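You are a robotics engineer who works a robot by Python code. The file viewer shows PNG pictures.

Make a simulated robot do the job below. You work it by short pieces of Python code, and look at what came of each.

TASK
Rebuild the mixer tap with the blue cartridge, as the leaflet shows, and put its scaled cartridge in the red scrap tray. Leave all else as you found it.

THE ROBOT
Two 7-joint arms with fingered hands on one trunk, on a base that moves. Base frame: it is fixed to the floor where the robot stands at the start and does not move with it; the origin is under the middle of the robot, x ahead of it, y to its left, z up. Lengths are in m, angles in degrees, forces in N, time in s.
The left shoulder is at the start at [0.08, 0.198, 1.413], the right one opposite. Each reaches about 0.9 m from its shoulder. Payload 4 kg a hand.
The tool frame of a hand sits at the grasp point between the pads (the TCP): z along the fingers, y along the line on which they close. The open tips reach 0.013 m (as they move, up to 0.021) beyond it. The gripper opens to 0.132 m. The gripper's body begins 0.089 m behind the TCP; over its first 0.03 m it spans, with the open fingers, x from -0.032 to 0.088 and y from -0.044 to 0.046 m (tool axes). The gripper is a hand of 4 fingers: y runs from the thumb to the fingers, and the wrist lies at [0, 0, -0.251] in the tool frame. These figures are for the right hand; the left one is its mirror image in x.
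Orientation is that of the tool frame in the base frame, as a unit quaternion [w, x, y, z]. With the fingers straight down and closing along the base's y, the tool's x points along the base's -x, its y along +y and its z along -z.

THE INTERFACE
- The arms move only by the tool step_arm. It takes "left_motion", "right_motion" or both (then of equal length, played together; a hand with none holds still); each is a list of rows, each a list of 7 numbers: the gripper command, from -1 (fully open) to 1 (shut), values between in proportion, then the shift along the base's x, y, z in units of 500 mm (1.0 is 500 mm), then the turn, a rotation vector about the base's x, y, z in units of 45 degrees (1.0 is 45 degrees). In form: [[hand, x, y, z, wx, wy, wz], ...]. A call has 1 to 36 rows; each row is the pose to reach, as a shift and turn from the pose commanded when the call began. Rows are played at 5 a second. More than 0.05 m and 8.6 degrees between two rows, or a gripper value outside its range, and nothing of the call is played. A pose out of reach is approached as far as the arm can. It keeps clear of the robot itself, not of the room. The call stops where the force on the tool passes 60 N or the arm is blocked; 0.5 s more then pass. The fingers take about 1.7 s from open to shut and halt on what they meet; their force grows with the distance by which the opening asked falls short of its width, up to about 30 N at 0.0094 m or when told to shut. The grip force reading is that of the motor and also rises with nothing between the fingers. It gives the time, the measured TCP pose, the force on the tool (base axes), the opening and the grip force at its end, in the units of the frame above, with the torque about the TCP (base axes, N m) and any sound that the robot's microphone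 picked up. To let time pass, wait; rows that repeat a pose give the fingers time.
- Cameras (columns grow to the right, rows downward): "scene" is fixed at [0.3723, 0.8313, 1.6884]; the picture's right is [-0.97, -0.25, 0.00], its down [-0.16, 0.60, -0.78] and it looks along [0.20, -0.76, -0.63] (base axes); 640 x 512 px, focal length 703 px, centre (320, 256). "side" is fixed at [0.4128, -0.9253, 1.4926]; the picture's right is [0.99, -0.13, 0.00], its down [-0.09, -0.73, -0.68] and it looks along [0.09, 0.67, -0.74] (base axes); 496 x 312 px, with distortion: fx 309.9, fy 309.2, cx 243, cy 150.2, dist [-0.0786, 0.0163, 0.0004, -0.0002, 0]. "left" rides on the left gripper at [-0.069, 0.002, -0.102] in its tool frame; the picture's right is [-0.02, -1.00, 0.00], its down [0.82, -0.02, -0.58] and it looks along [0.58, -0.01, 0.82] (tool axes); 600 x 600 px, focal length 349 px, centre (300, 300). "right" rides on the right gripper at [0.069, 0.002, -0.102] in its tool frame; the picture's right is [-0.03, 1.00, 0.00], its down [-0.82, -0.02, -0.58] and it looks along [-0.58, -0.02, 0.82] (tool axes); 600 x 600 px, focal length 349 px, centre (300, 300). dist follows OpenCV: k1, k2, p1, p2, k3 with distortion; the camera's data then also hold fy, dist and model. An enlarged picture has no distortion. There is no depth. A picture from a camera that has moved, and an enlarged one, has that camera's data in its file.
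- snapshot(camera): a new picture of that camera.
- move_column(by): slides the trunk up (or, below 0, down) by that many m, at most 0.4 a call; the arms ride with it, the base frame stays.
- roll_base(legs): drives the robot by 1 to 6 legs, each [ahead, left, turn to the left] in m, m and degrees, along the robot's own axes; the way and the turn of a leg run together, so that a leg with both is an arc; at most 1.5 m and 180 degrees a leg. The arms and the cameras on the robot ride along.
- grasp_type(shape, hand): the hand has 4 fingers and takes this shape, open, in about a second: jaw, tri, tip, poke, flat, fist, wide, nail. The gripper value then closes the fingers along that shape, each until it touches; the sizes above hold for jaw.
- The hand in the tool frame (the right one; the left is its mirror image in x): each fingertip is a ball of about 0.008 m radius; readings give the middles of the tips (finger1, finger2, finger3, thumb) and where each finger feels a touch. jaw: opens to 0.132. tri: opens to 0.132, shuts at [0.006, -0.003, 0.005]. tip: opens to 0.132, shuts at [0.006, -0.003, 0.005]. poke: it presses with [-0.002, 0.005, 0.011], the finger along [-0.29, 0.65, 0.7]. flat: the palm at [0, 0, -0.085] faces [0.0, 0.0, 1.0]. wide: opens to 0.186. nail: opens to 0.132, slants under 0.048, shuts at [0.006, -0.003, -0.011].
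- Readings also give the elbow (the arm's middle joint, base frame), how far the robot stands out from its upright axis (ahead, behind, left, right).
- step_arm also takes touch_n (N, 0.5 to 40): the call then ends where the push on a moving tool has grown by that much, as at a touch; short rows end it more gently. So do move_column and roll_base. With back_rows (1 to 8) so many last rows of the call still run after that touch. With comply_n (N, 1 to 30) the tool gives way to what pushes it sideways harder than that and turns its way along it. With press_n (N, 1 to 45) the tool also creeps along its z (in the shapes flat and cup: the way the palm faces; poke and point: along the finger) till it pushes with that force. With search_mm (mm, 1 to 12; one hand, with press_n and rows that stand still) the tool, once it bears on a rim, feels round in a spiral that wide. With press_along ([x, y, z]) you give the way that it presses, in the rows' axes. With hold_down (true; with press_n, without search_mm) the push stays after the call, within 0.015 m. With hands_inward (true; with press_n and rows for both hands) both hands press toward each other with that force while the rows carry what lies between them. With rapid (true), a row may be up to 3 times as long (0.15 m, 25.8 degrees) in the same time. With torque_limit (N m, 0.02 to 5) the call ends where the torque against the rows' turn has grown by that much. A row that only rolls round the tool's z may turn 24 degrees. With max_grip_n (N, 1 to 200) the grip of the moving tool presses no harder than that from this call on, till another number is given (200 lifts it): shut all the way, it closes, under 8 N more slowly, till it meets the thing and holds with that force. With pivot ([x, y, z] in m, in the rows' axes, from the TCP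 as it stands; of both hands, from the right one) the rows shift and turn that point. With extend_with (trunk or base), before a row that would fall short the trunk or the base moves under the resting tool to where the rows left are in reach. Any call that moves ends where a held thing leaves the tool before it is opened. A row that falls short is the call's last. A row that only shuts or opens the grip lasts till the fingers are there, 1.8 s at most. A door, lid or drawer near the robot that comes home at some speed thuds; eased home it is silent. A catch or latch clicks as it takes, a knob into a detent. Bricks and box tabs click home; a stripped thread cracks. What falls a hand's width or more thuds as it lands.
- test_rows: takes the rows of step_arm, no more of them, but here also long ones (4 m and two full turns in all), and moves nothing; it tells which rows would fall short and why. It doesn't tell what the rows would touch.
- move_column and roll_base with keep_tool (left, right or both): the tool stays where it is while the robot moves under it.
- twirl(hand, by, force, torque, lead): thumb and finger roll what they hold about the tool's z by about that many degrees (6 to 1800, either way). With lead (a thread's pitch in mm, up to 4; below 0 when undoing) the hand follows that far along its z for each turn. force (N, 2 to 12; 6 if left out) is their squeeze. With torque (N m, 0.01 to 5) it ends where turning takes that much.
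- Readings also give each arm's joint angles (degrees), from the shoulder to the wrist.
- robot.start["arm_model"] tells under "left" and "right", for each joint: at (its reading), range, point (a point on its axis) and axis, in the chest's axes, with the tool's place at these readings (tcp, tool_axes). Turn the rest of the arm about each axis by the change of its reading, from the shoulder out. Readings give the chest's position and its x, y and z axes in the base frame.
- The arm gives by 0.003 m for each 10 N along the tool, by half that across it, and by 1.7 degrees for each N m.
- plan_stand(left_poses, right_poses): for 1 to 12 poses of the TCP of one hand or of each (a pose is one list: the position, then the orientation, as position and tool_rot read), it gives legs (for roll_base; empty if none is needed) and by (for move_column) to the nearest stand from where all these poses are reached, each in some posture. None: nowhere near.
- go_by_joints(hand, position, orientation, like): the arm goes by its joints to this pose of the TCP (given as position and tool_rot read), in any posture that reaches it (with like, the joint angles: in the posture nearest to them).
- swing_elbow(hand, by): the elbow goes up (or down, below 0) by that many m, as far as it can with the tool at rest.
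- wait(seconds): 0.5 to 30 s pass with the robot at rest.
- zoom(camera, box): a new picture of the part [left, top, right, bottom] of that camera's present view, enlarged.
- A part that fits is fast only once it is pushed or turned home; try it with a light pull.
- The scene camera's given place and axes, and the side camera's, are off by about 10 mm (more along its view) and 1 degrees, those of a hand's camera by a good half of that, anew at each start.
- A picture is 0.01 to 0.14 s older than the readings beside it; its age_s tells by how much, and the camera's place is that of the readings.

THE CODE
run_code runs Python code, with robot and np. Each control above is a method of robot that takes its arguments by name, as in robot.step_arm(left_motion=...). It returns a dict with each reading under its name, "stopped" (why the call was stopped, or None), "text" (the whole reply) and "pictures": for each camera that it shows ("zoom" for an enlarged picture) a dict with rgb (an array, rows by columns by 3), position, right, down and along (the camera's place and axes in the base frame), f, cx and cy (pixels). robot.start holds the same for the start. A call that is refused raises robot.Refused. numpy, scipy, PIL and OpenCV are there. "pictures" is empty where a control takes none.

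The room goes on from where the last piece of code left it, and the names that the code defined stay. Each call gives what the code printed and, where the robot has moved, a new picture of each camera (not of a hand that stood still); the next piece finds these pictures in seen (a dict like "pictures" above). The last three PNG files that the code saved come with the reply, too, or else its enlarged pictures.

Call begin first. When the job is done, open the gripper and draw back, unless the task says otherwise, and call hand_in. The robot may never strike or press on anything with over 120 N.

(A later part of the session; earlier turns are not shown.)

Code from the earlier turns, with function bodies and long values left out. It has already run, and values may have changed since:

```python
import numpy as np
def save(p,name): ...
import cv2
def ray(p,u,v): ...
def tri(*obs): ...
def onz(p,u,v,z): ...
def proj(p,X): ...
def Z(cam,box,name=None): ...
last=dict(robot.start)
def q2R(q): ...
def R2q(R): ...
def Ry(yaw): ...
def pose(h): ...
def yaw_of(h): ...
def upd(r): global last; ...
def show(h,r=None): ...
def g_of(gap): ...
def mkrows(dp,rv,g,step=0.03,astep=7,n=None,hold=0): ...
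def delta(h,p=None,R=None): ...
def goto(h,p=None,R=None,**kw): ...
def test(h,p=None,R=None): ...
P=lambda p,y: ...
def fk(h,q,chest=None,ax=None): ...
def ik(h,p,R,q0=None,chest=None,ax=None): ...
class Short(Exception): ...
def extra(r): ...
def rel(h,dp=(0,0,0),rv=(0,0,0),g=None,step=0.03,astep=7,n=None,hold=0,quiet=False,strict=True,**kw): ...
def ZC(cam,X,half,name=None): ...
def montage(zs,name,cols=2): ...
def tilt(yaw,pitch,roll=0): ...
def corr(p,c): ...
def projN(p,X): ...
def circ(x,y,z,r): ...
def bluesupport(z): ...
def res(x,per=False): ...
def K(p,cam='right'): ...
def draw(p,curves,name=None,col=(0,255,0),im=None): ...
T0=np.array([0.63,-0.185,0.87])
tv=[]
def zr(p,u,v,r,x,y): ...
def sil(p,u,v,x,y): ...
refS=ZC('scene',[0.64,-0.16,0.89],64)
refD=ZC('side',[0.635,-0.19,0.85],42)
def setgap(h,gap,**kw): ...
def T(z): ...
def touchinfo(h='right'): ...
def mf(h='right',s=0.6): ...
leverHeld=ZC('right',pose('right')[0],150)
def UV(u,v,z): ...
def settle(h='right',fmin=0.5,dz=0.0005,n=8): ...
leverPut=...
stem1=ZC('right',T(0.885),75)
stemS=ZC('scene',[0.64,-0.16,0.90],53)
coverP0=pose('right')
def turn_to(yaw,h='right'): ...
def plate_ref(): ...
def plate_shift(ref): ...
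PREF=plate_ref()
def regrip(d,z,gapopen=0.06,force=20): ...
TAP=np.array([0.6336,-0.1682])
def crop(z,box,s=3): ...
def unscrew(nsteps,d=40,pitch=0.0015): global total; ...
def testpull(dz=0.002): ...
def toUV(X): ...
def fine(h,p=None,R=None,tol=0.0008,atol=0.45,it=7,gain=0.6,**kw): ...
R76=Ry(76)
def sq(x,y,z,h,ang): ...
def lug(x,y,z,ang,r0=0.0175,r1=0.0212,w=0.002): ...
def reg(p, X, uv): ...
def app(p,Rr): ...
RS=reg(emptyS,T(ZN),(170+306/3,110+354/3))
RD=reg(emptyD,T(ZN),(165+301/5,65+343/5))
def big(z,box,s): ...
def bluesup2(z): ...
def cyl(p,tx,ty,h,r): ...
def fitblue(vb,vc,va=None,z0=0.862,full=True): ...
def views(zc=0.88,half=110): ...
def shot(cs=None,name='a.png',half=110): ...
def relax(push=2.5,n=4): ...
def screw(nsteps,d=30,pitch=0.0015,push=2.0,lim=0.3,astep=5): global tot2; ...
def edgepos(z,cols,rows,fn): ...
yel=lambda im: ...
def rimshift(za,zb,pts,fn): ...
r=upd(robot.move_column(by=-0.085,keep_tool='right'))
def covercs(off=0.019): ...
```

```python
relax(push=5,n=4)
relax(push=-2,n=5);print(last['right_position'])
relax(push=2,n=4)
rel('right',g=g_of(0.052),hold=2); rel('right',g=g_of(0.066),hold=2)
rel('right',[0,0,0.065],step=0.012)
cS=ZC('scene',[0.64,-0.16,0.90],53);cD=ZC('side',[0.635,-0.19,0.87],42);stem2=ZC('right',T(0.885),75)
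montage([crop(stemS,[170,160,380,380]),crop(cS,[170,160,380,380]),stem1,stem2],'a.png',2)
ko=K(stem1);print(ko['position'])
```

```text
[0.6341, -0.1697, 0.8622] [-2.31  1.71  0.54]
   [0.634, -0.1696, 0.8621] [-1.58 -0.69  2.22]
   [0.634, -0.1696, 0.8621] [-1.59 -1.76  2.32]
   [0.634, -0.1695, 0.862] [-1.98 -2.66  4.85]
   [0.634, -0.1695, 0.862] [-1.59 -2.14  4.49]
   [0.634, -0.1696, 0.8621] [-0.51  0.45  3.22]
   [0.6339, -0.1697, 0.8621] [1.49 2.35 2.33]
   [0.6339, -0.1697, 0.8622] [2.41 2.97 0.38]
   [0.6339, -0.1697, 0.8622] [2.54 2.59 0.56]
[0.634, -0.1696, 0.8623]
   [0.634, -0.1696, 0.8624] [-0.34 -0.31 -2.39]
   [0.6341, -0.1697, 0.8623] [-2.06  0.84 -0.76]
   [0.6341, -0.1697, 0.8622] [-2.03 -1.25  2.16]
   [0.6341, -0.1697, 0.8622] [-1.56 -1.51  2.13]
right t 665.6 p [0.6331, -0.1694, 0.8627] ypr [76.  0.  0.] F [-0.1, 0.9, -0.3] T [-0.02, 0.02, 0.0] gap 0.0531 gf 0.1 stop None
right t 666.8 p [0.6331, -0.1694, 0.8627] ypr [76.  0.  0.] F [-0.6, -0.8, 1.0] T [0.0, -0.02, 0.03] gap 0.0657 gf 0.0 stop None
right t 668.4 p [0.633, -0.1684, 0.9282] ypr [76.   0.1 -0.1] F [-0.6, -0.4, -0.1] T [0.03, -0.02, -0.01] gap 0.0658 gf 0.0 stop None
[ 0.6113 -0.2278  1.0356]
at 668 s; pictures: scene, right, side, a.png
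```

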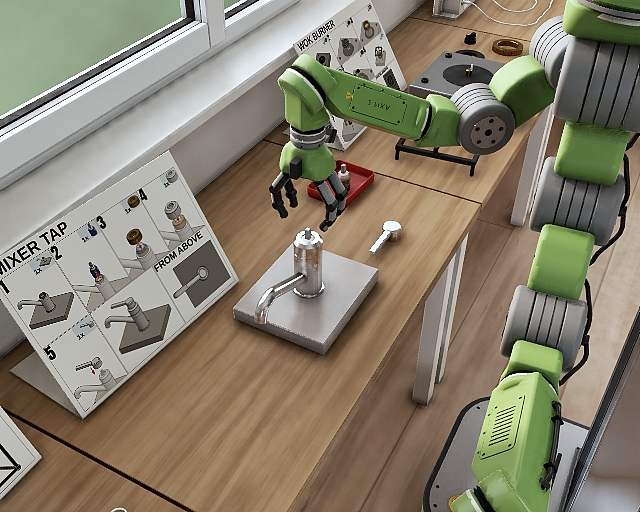

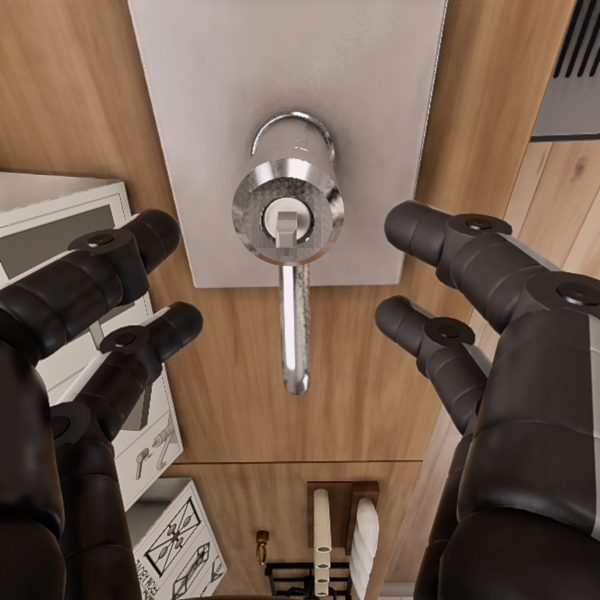

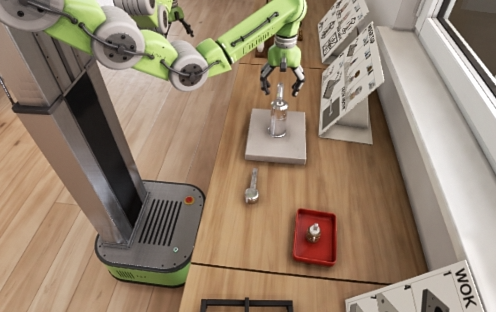

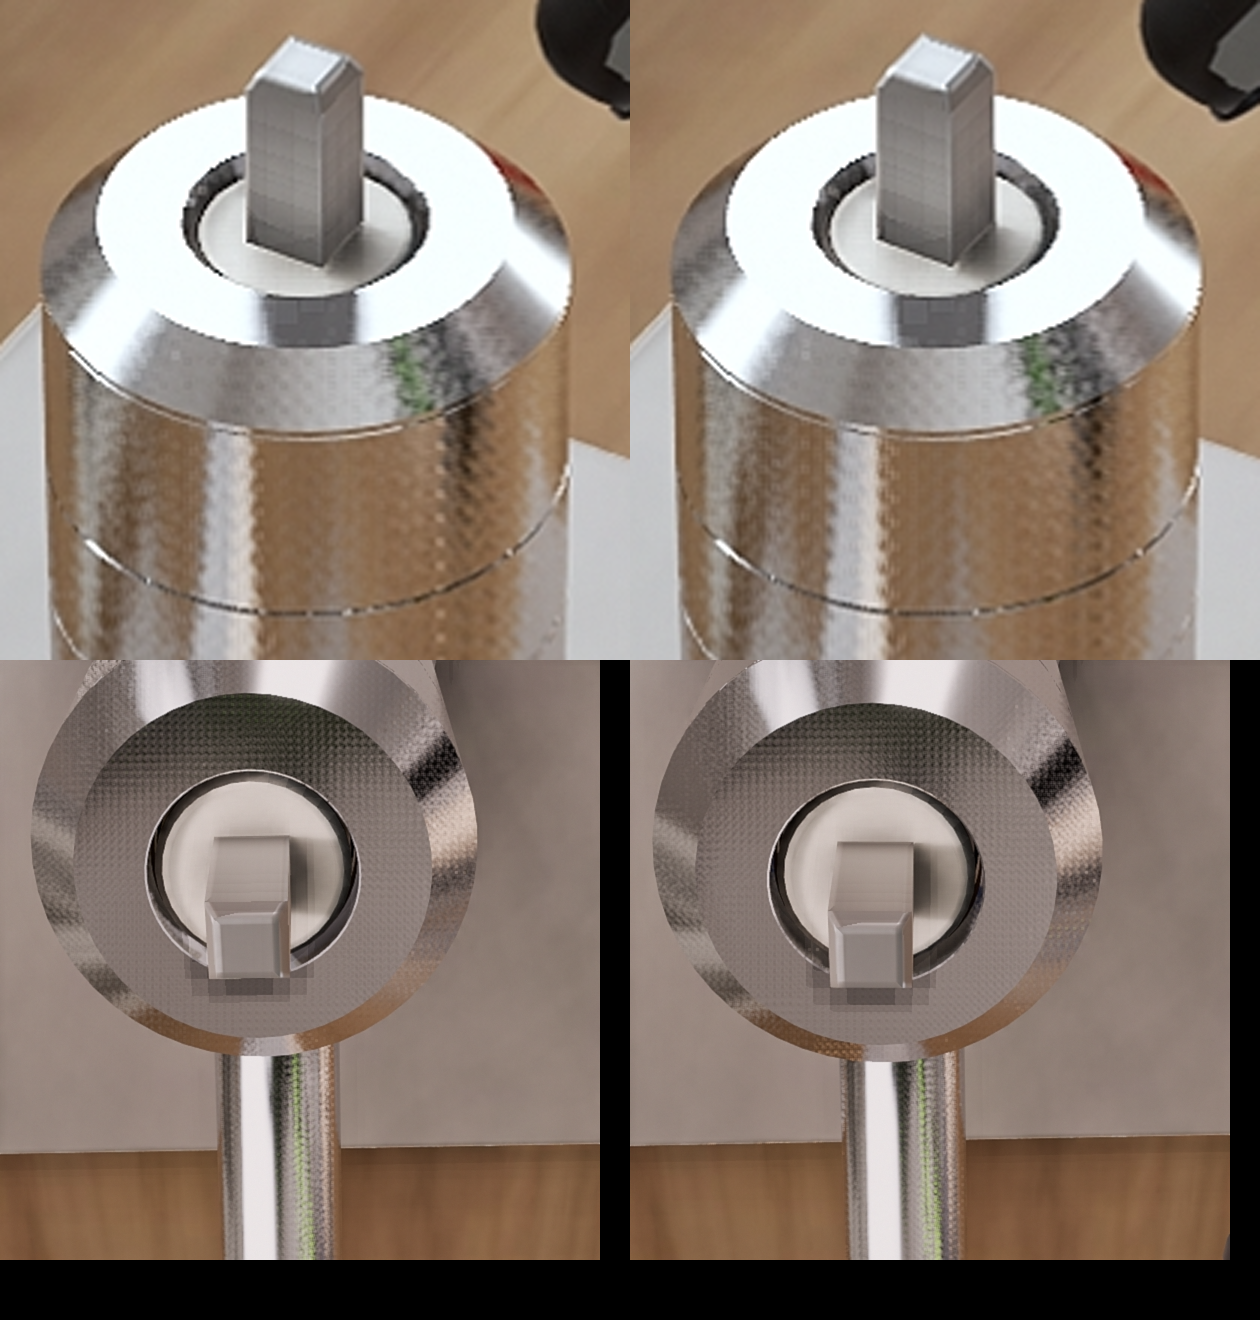

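```python
pl=leverPut[0].copy()
goto('right',[0.53,-0.38,0.92],R76,step=0.025)
fine('right',[pl[0],pl[1],0.77],R76,step=0.025,tol=0.001)
lv=ZC('right',[pl[0]+0.008,pl[1]+0.035,0.742],150)
def levercs(x,y,zt,ang):
    a=np.radians(ang);e=np.array([np.cos(a),np.sin(a),0]);n=np.array([-e[1],e[0],0]);c=np.array([x,y,zt-0.003])
    return [circ(x,y,zt,0.0178),circ(x,y,zt-0.003,0.0207),circ(x,y,zt-0.0275,0.0207),np.array([c+e*0.02+n*0.0075,c+e*0.099+n*0.0075,c+e*0.099-n*0.0075,c+e*0.02-n*0.0075])]
montage([lv,draw(K(lv),levercs(pl[0],pl[1],0.7422,75.6))],'a.png');print(pl,last['right_joint angles'])
```

```text
right t 671.0 p [0.5296, -0.3798, 0.9209] ypr [76.  0.  0.] F [0.5, -0.2, 1.0] T [-0.01, 0.03, -0.04] gap 0.0658 gf 0.1 stop None
right t 677.0 p [0.5076, -0.4134, 0.7702] ypr [76.  0.  0.] F [0.2, 0.2, 0.6] T [0.01, 0.0, 0.01] gap 0.0658 gf 0.0 stop None
[ 0.5063 -0.4123  0.7312] [-7.9, -4.2, 23.8, 77.6, 139.2, 119.9, -33.0]
at 677 s; pictures: scene, right, side, a.png
```

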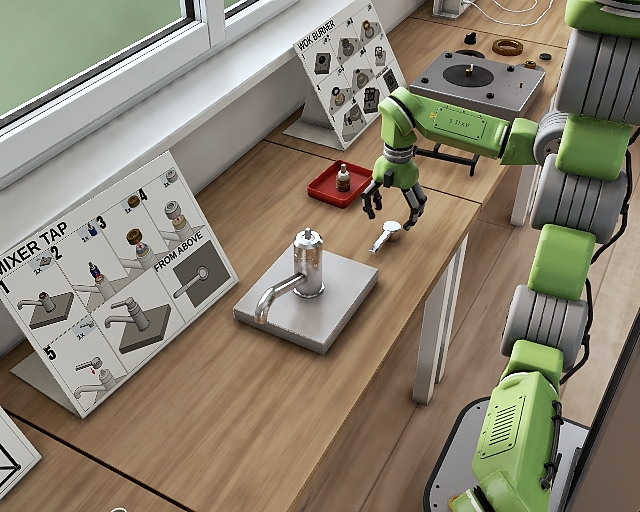

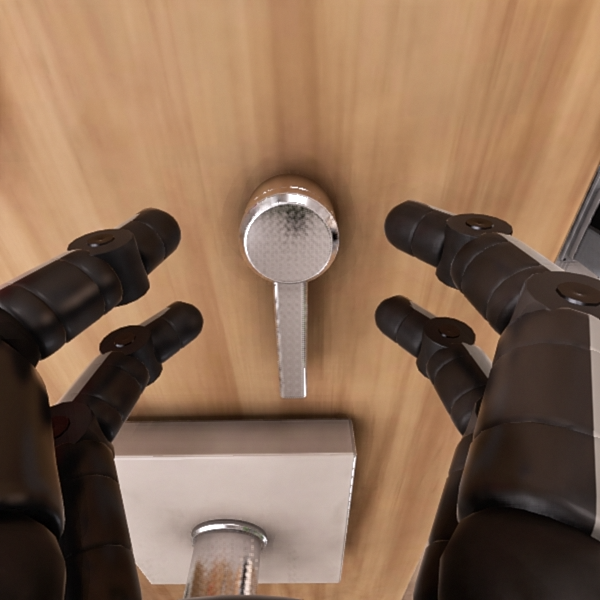

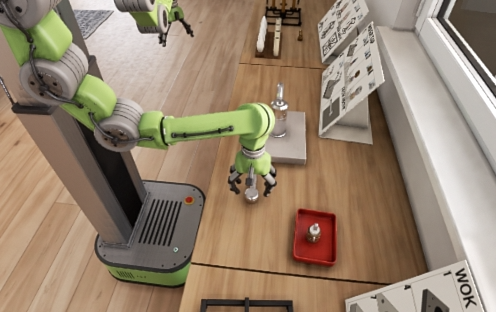

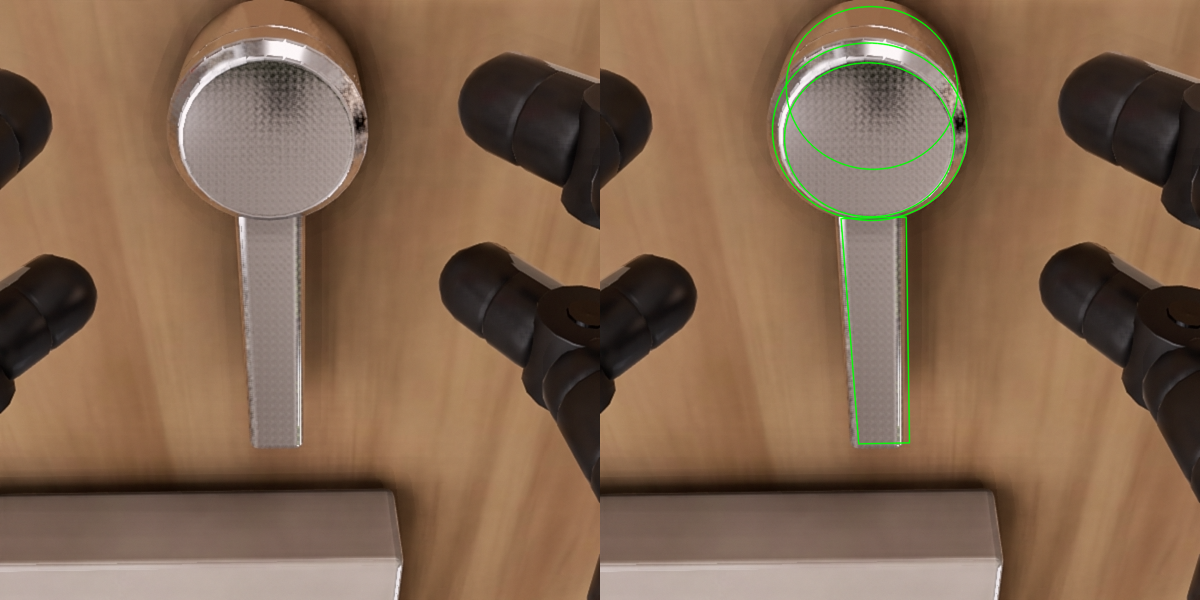

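```python
kl=K(lv);c0_=onz(kl,268,137,0.7422);tip=onz(kl,277,446,0.7405);print(c0_,tip,np.degrees(np.arctan2(*(tip-c0_)[1::-1])))
fine('right',[c0_[0],c0_[1],0.7312],Ry(74.6),step=0.01)
rel('right',g=1,hold=3,max_grip_n=20);print(last.get('right_touch'),mf())
rel('right',[0,0,0.03],step=0.006);goto('right',[0.53,-0.39,0.93],step=0.02)
goto('right',T(0.94),Ry(75.5),step=0.02)
fine('right',T(0.921),Ry(75.5),step=0.006)
a=ZC('right',pose('right')[0],150);montage([leverHeld,a],'b.png')
SB=[80,20,400,330];DB=[150,0,300,186]
def lcs(off=0.011,ang=75.3): return levercs(*TAP,last['right_position'][2]+off,ang)
ps=shot(lcs(),half=150);print(last.get('right_touch'))
```

```text
[ 0.5061 -0.4142  0.7422] [ 0.5328 -0.3174  0.7405] 74.56391995644273
right t 681.9 p [0.5056, -0.4126, 0.7313] ypr [74.8  0.2 -0.3] F [-0.3, 0.1, 0.6] T [0.02, 0.0, 0.0] gap 0.0658 gf 0.0 stop None
right t 684.4 p [0.5055, -0.4126, 0.7308] ypr [74.7  0.2 -0.3] F [0.0, -0.4, 0.6] T [-0.01, 0.0, -0.02] gap 0.0206 gf 20.1 stop None
[[0.0143, 0.0149, 0.0044], [-0.0152, 0.0153, 0.0043], [-0.0149, -0.0116, 0.0033], [0.0153, -0.0106, 0.0038]] [-0.03 -0.13  0.06]
right t 686.5 p [0.5053, -0.4152, 0.7622] ypr [74.7  0.2 -0.3] F [-0.3, 0.5, -0.2] T [-0.01, 0.01, -0.01] gap 0.0206 gf 20.1 stop None
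right t 688.8 p [0.5312, -0.3893, 0.9281] ypr [74.7  0.4 -0.1] F [-0.9, -1.0, -0.6] T [-0.02, -0.02, 0.0] gap 0.0205 gf 20.2 stop None
right t 692.0 p [0.6354, -0.167, 0.9401] ypr [75.2 -0.  -0.3] F [-0.2, 0.6, -0.9] T [0.01, -0.02, -0.02] gap 0.0205 gf 20.1 stop None
right t 699.8 p [0.6332, -0.1689, 0.9211] ypr [75.3  0.2 -0.1] F [-0.9, -1.1, -0.6] T [-0.01, -0.01, 0.03] gap 0.0202 gf 20.1 stop None
[[0.0147, 0.0149, 0.0046], [-0.0149, 0.0145, 0.0046], [-0.0153, -0.0124, 0.0042], [0.0162, -0.0118, 0.004]]
at 700 s; pictures: scene, right, side, b.png
```

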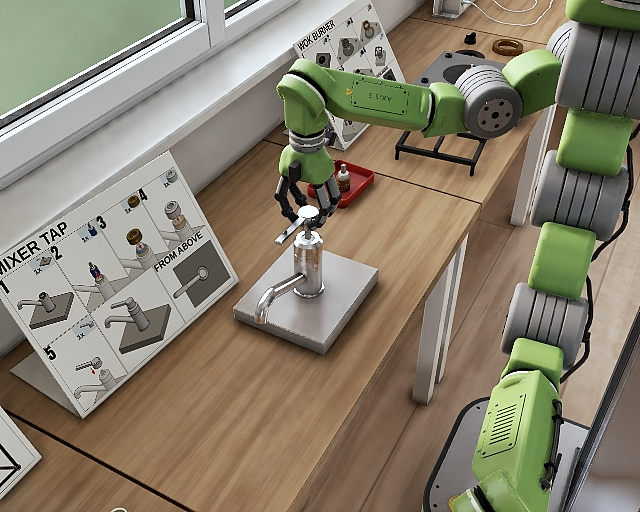

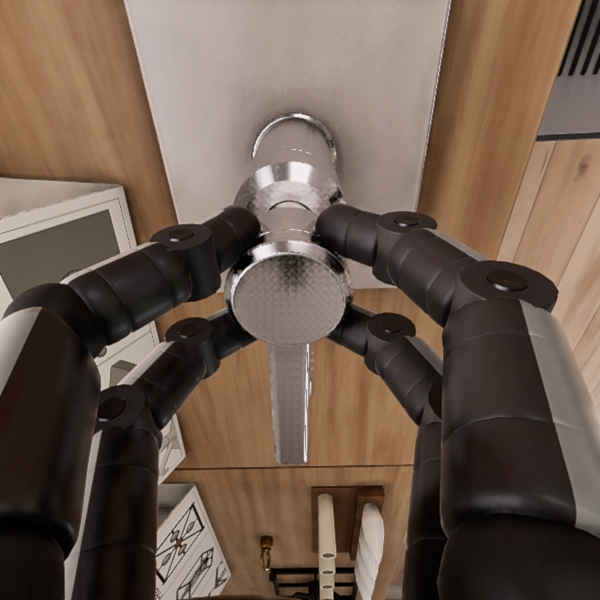

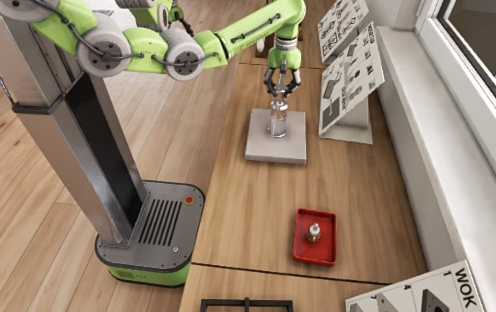

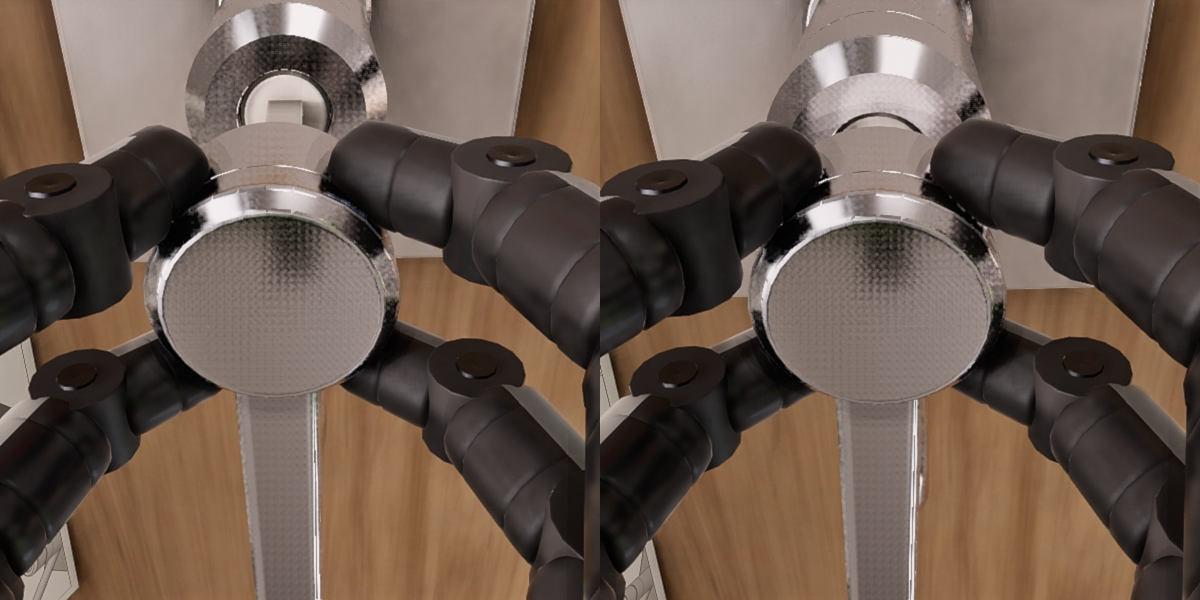

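```python
SB=[100,20,380,300];DB=[160,0,310,170]
def shot(cs=None,name='a.png',half=110):
    a,b,c=views(half=half);ps=[K(a),big(app(b,RS),SB,2.4),big(app(c,RD),DB,4)]
    montage([draw(p,cs or []) for p in ps[1:]],name,2);return ps
ps=shot(lcs(),half=150,name='c.png')
x,y=TAP
rS=big(app(refS,RS),[110,80,400,340],2.4);rD=big(app(refD,RD),[160,0,310,170],4)
montage([draw(p,levercs(x,y,0.9055,76)) for p in (rS,rD)],'d.png')
```

```text
at 700 s; pictures: c.png, d.png
```

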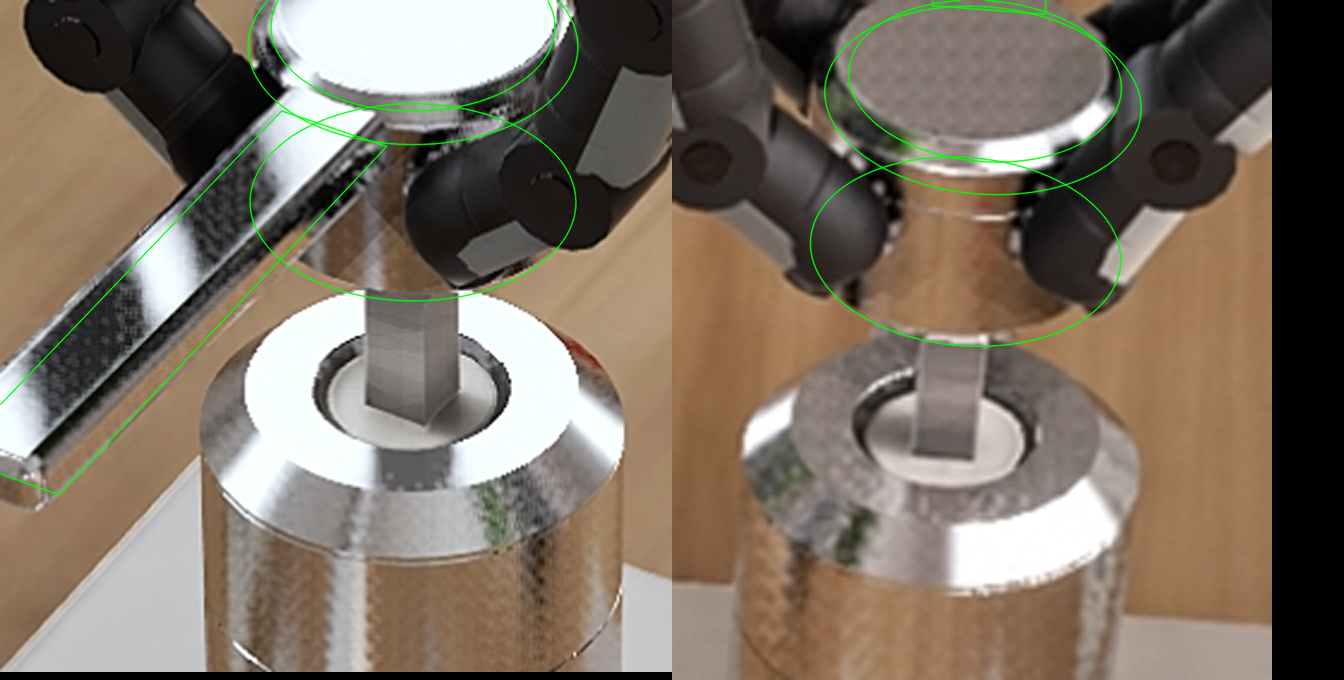

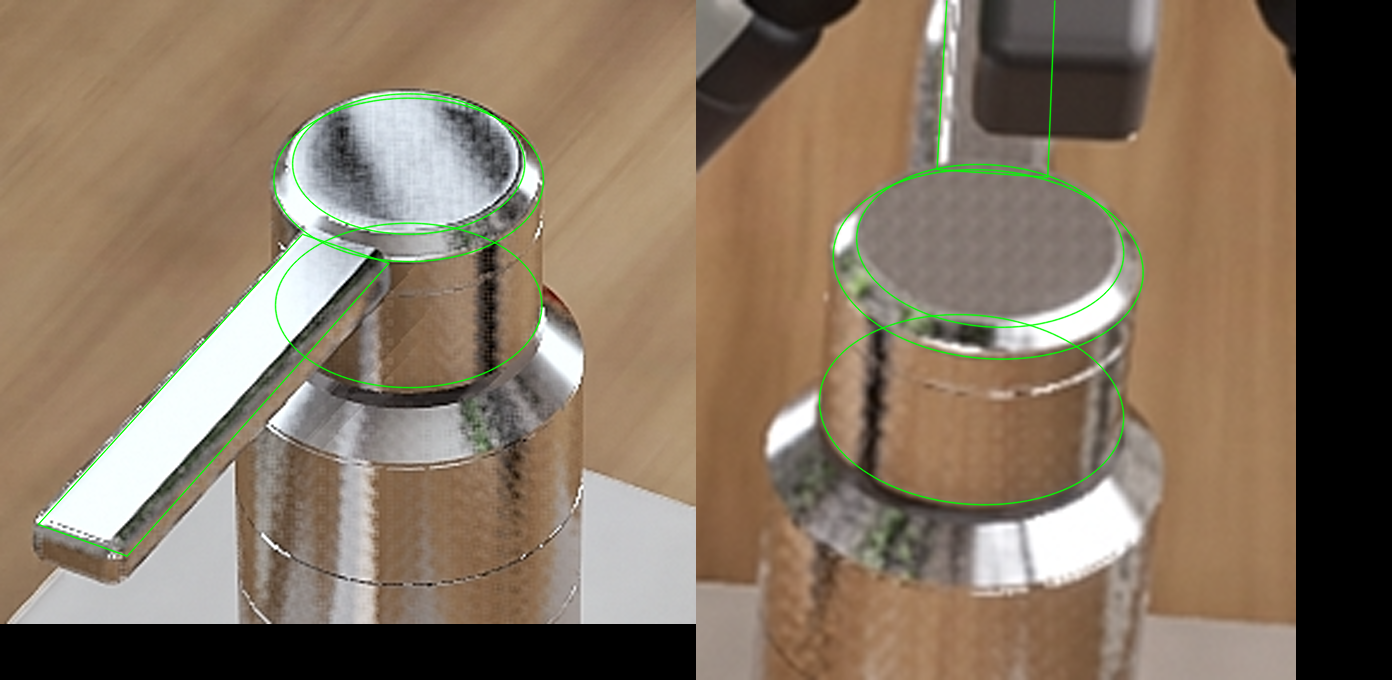

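```python
def dirang(p,a,b,za,zb=None):
    e=onz(p,*b,zb or za)-onz(p,*a,za);return np.degrees(np.arctan2(e[1],e[0]))
def vedges(z,rows,cols):
    g=cv2.GaussianBlur(z['rgb'].astype(np.float32),(0,0),1);s=g[...,0]-g[...,2]
    out=[]
    for v in rows:
        m=np.nonzero(s[v,cols[0]:cols[1]]<32)[0]
        out.append((cols[0]+m.min(),cols[0]+m.max()+1,v+0.5))
    return out
def hedge(z,cols,rows):
    g=cv2.GaussianBlur(z['rgb'].astype(np.float32).sum(2),(0,0),1);pts=[]
    for u in range(*cols):
        d=np.abs(np.diff(g[rows[0]:rows[1],u]));k=d.argmax();lo=max(k-2,0);w=d[lo:k+3];pts.append((u+0.5,rows[0]+1+(np.arange(lo,lo+len(w))*w).sum()/w.sum()))
    pts=np.array(pts);c=np.polyfit(pts[:,0],pts[:,1],1);return (cols[0],np.polyval(c,cols[0])),(cols[1],np.polyval(c,cols[1]))
print('stem old',dirang(K(stem1),*hedge(stem1,(220,285),(170,184)),0.872)-90,'stem now',dirang(K(stem2),*hedge(stem2,(213,278),(176,190)),0.872)-90)
def leverdir():
    P0,R0=pose('right');z=ZC('right',P0+R0.apply([-0.05,0,-0.012]),130);k=K(z);return z,k
z,k=leverdir();zt=last['right_position'][2]+0.014
c=onz(K(ps[0]['full']),290,299,zt);print(c)
montage([draw(k,levercs(c[0],c[1],zt,an)) for an in (73.5,75.5)],'a.png')
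```

```text
stem old 75.50193615219388 stem now 73.93500362607423
[ 0.6309 -0.1704  0.9351]
at 700 s; pictures: a.png
```

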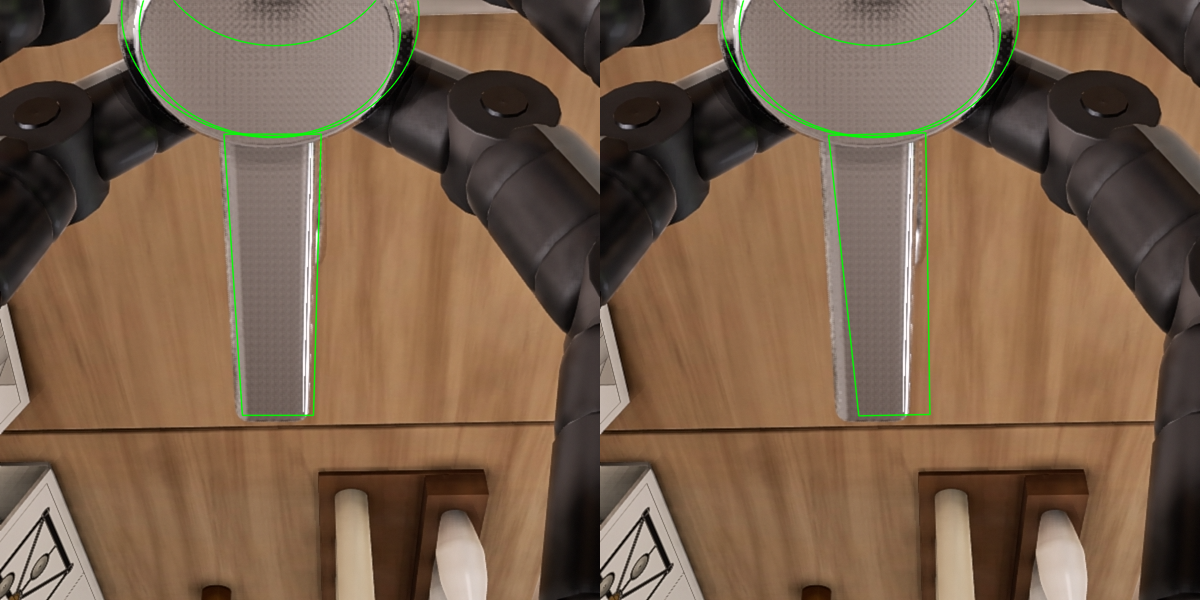

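```python
rel('right',[0.0009,-0.001,-0.008],rv=[0,0,1.3],n=4,hold=1,touch_n=3);print(mf())
SB=[100,20,380,300];DB=[160,0,310,170]
ps=shot(lcs(0.0136,74.4),half=150,name='c.png')
```

```text
right t 701.3 p [0.634, -0.1688, 0.9113] ypr [77.1  0.1 -0.2] F [0.4, -0.8, -1.7] T [-0.06, 0.0, 0.0] gap 0.0202 gf 19.9 stop None
[-0.07 -0.23 -1.05]
at 702 s; pictures: scene, right, side, c.png
```

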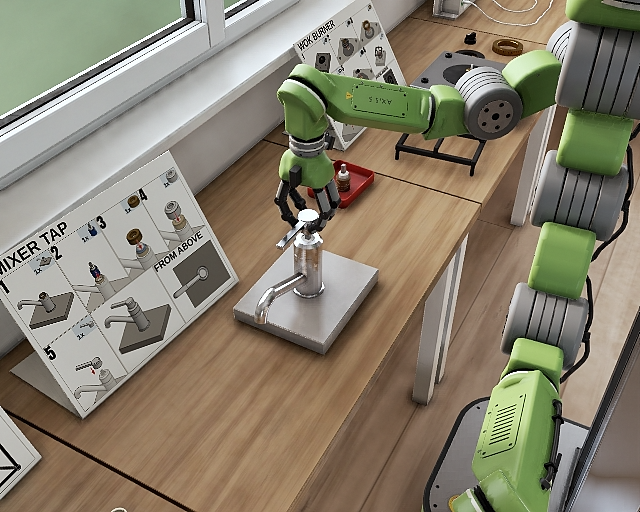

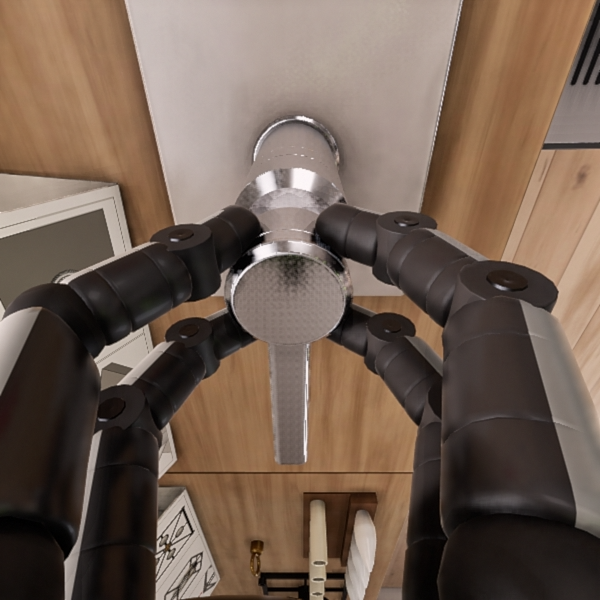

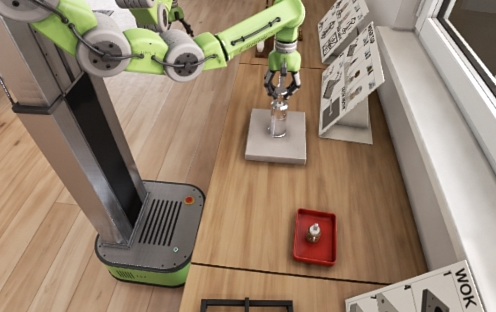

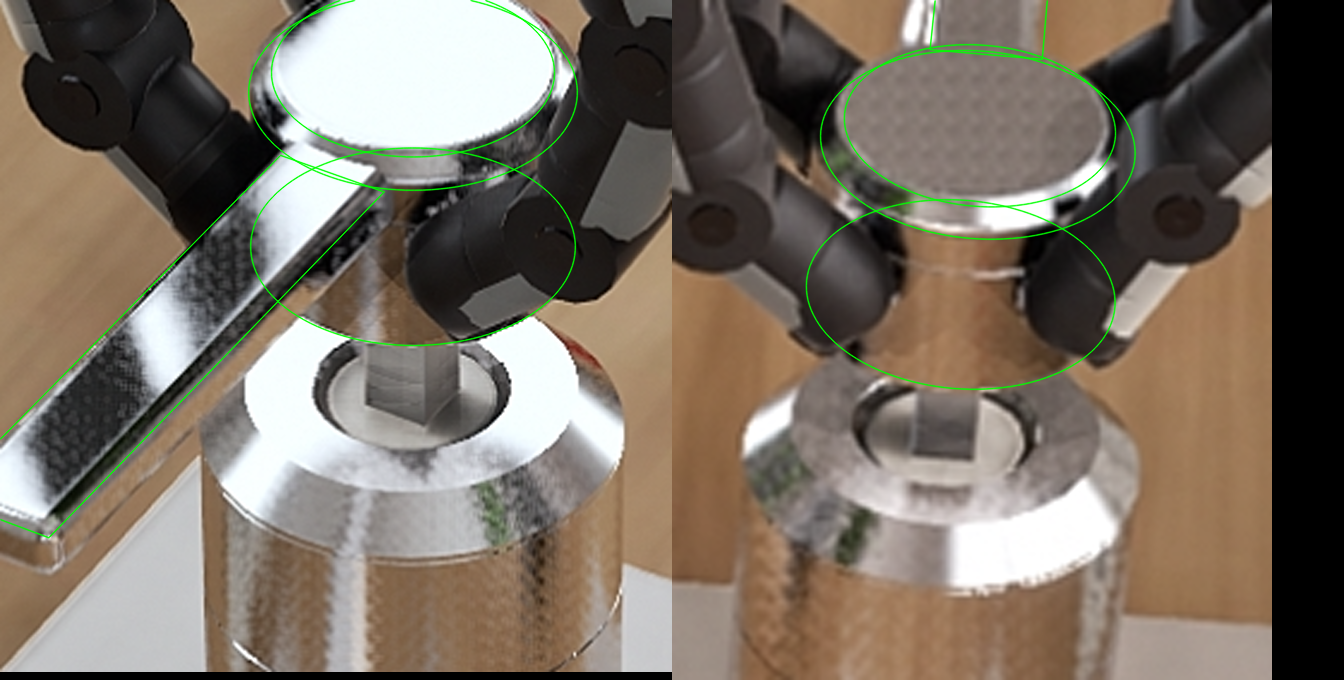

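```python
rel('right',[0.0005,-0.0001,-0.001],n=1,hold=1,touch_n=3)
rel('right',[0,0,-0.020],step=0.0008,hold=1,touch_n=4.5);print(mf(),last['right_position'])
SB=[100,40,380,320];DB=[160,0,310,170]
ps=shot(levercs(*TAP,0.9055,74.4),half=150,name='c.png')
```

```text
right t 702.8 p [0.6341, -0.1687, 0.9114] ypr [77.1  0.1 -0.2] F [-0.1, 0.3, -1.3] T [0.0, -0.01, -0.01] gap 0.0207 gf 20.1 stop None
right t 708.5 p [0.6346, -0.1681, 0.8907] ypr [77.1  0.1 -0.2] F [0.7, 0.7, -1.1] T [0.05, -0.03, -0.01] gap 0.0206 gf 20.1 stop None
[ 0.15  0.64 -1.21] [0.6347, -0.1681, 0.8907]
at 709 s; pictures: scene, right, side, c.png
```

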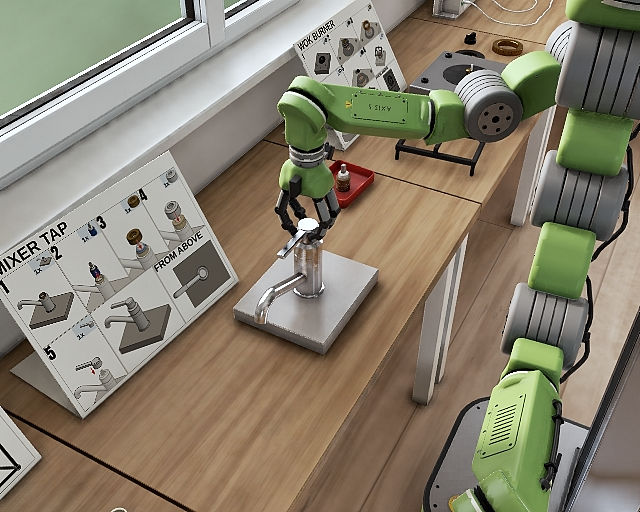

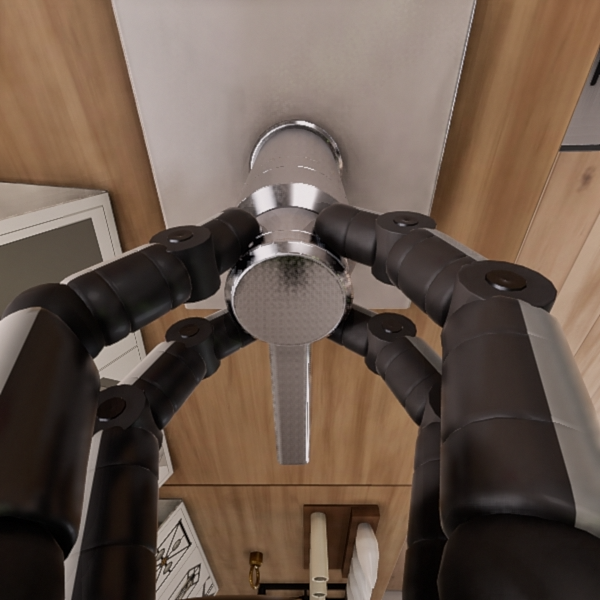

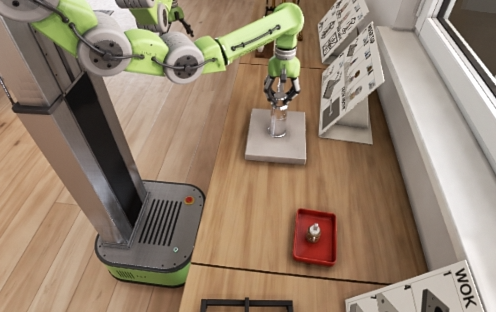

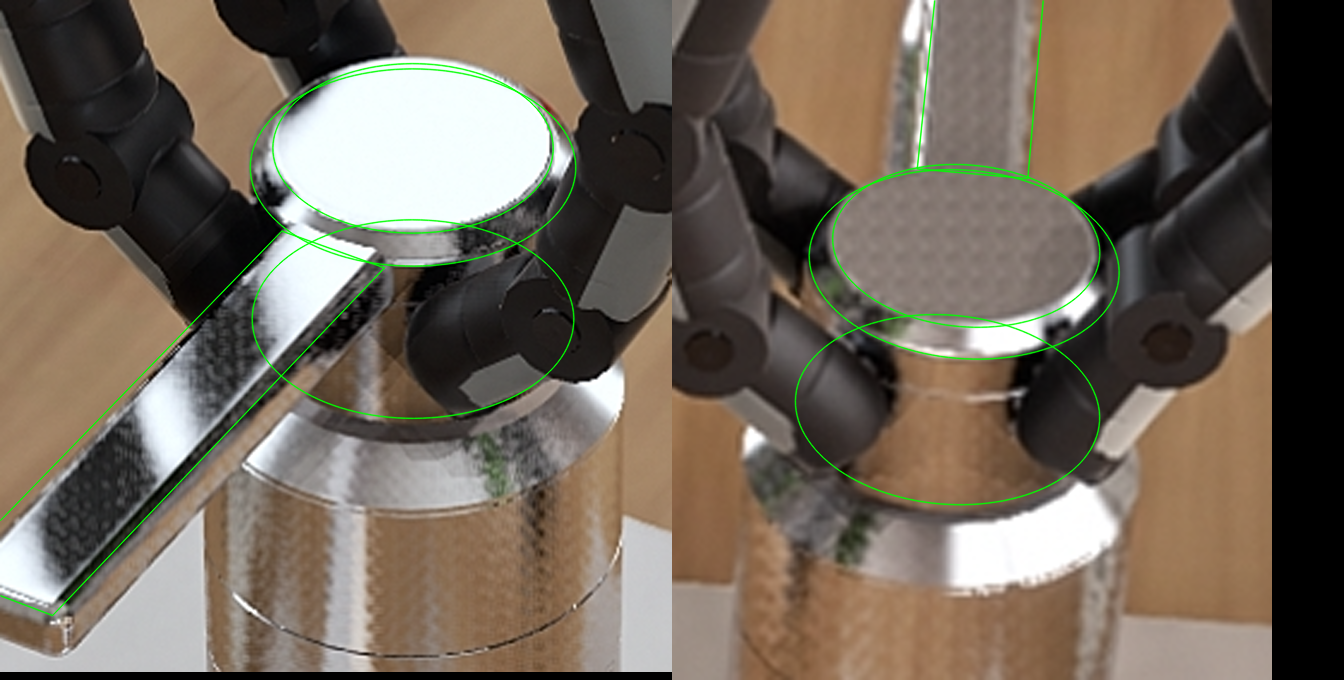

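```python
for i in range(7):
    r=rel('right',[0,0,-0.0007],hold=2,quiet=True);f=mf();print(last['right_position'],f,[t[2] for t in last['right_touch'] if t])
    if f[2]>7: break
ps=shot(levercs(*TAP,0.9055,74.4),half=150,name='c.png')
```

```text
[0.6347, -0.1682, 0.8907] [ 0.14  1.04 -1.12] [0.0039, 0.004, 0.0039, 0.0036]
   >> ['heard: snap']
[0.6348, -0.1676, 0.8908] [0.42 2.61 1.18] [0.0043, 0.0046, 0.0046, 0.0048]
[0.6354, -0.1684, 0.8918] [0.39 2.45 3.16] [0.0038, 0.0041, 0.0043, 0.0031]
[0.6354, -0.1684, 0.8916] [-0.99  1.31  5.39] [0.0039, 0.0047, 0.0044, 0.0032]
[0.6355, -0.1684, 0.8916] [-0.82  1.15  5.21] [0.004, 0.0057, 0.004, 0.0024]
[0.6355, -0.1684, 0.8916] [-0.82  1.27  6.71] [0.0044, 0.0051, 0.0043, 0.0034]
[0.6355, -0.1684, 0.8915] [-1.09  1.    9.21] [0.0043, 0.0052, 0.0043, 0.003]
at 721 s; pictures: scene, side, c.png
```

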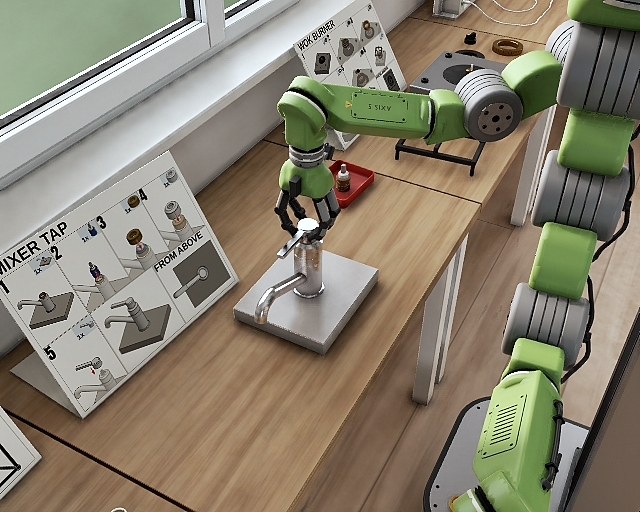

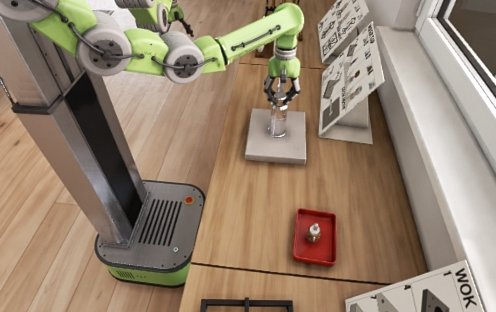

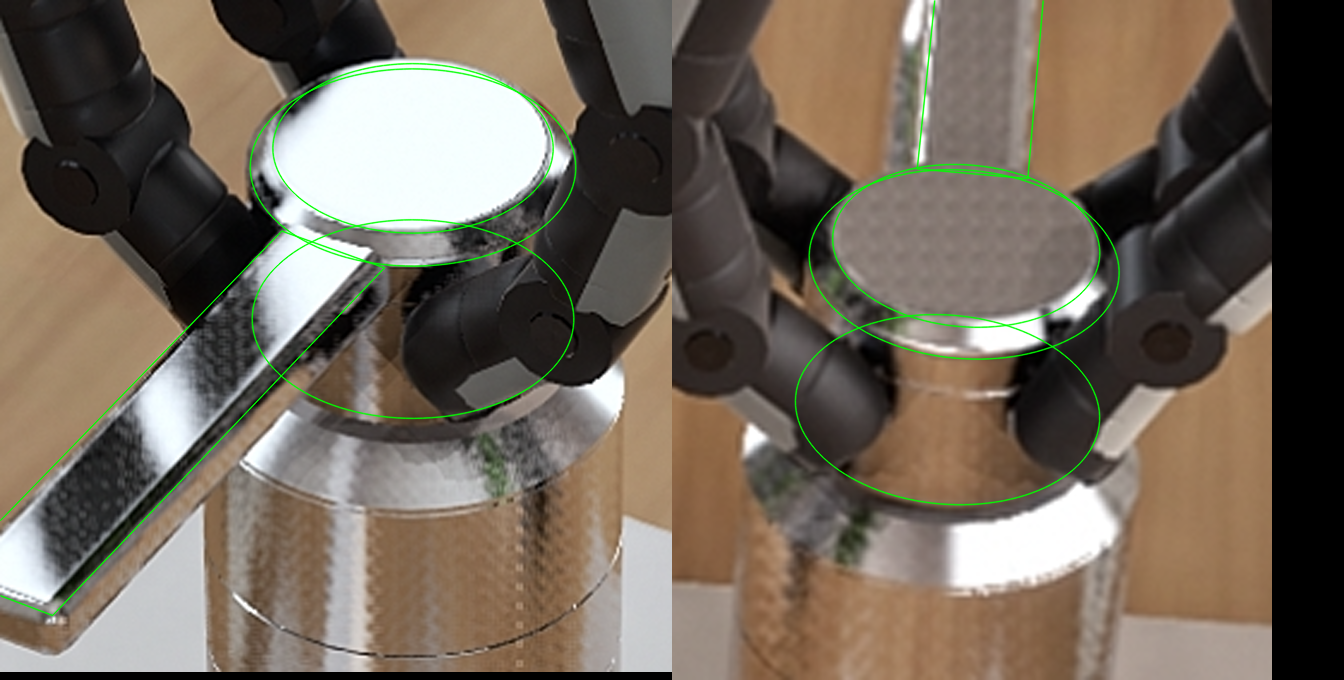

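```python
for i in range(10):
    r=rel('right',[0,0,0.0007],hold=2,quiet=True);f=mf();print(last['right_position'],f)
    if f[2]<-2.6: break
relax(push=2,n=5)
rel('right',g=g_of(0.04),hold=2); rel('right',g=g_of(0.075),hold=2)
rel('right',[0,0,0.06],step=0.012)
fine('right',[0.63,-0.19,0.96],R76)
fa=ZC('right',T0,150)
goto('right',[0.61,-0.27,0.945],R76)
fS=ZC('scene',[0.64,-0.16,0.89],64);fD=ZC('side',[0.635,-0.19,0.85],42)
montage([refS,fS,tv[2],fa],'a.png',2);print(plate_shift(PREF))
```

```text
[0.6355, -0.1684, 0.8915] [-0.92  1.26  7.48]
[0.6355, -0.1684, 0.8915] [-0.98  1.57  7.17]
[0.6354, -0.1684, 0.8916] [-0.06 -0.49  5.39]
[0.6355, -0.1684, 0.8916] [-1.73 -1.04  4.05]
[0.6353, -0.1683, 0.8917] [ 1.69 -0.85  2.92]
[0.6353, -0.1684, 0.8917] [2.3  1.64 2.32]
[0.6355, -0.1684, 0.8918] [-0.86  1.63  0.59]
[0.6354, -0.1684, 0.8919] [ 0.82  3.18 -2.77]
   [0.6354, -0.1684, 0.8919] [ 0.88  3.35 -3.01]
   [0.6355, -0.1684, 0.8918] [-1.13  2.27 -0.68]
   [0.6354, -0.1684, 0.8917] [ 1.47 -0.31  2.47]
   [0.6354, -0.1684, 0.8917] [ 0.18 -1.38  3.32]
   [0.6354, -0.1683, 0.8917] [ 0.32 -1.82  2.92]
right t 743.8 p [0.6347, -0.1698, 0.8902] ypr [77.1  0.2 -0. ] F [-1.1, 0.1, -0.2] T [-0.01, 0.02, 0.03] gap 0.04 gf 0.1 stop None
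right t 745.2 p [0.6346, -0.1698, 0.8902] ypr [77.1  0.2 -0. ] F [0.3, 0.2, 0.2] T [-0.01, -0.02, 0.0] gap 0.0739 gf 0.0 stop None
right t 746.6 p [0.6355, -0.169, 0.9523] ypr [77.1  0.1 -0.1] F [-0.3, 0.9, -0.7] T [-0.04, 0.01, 0.0] gap 0.074 gf 0.0 stop None
right t 751.0 p [0.6308, -0.1907, 0.9619] ypr [75.9  0.1 -0.2] F [0.1, -0.4, 0.0] T [0.03, -0.01, 0.04] gap 0.074 gf 0.0 stop None
right t 752.1 p [0.609, -0.2697, 0.944] ypr [76.  -0.1  0.3] F [0.6, 0.4, 0.1] T [0.01, -0.02, -0.03] gap 0.074 gf 0.1 stop None
[(0, 0, 0.98), (0, 0, 1.0), (0, 0, 0.93)]
at 752 s; pictures: scene, right, side, a.png
```

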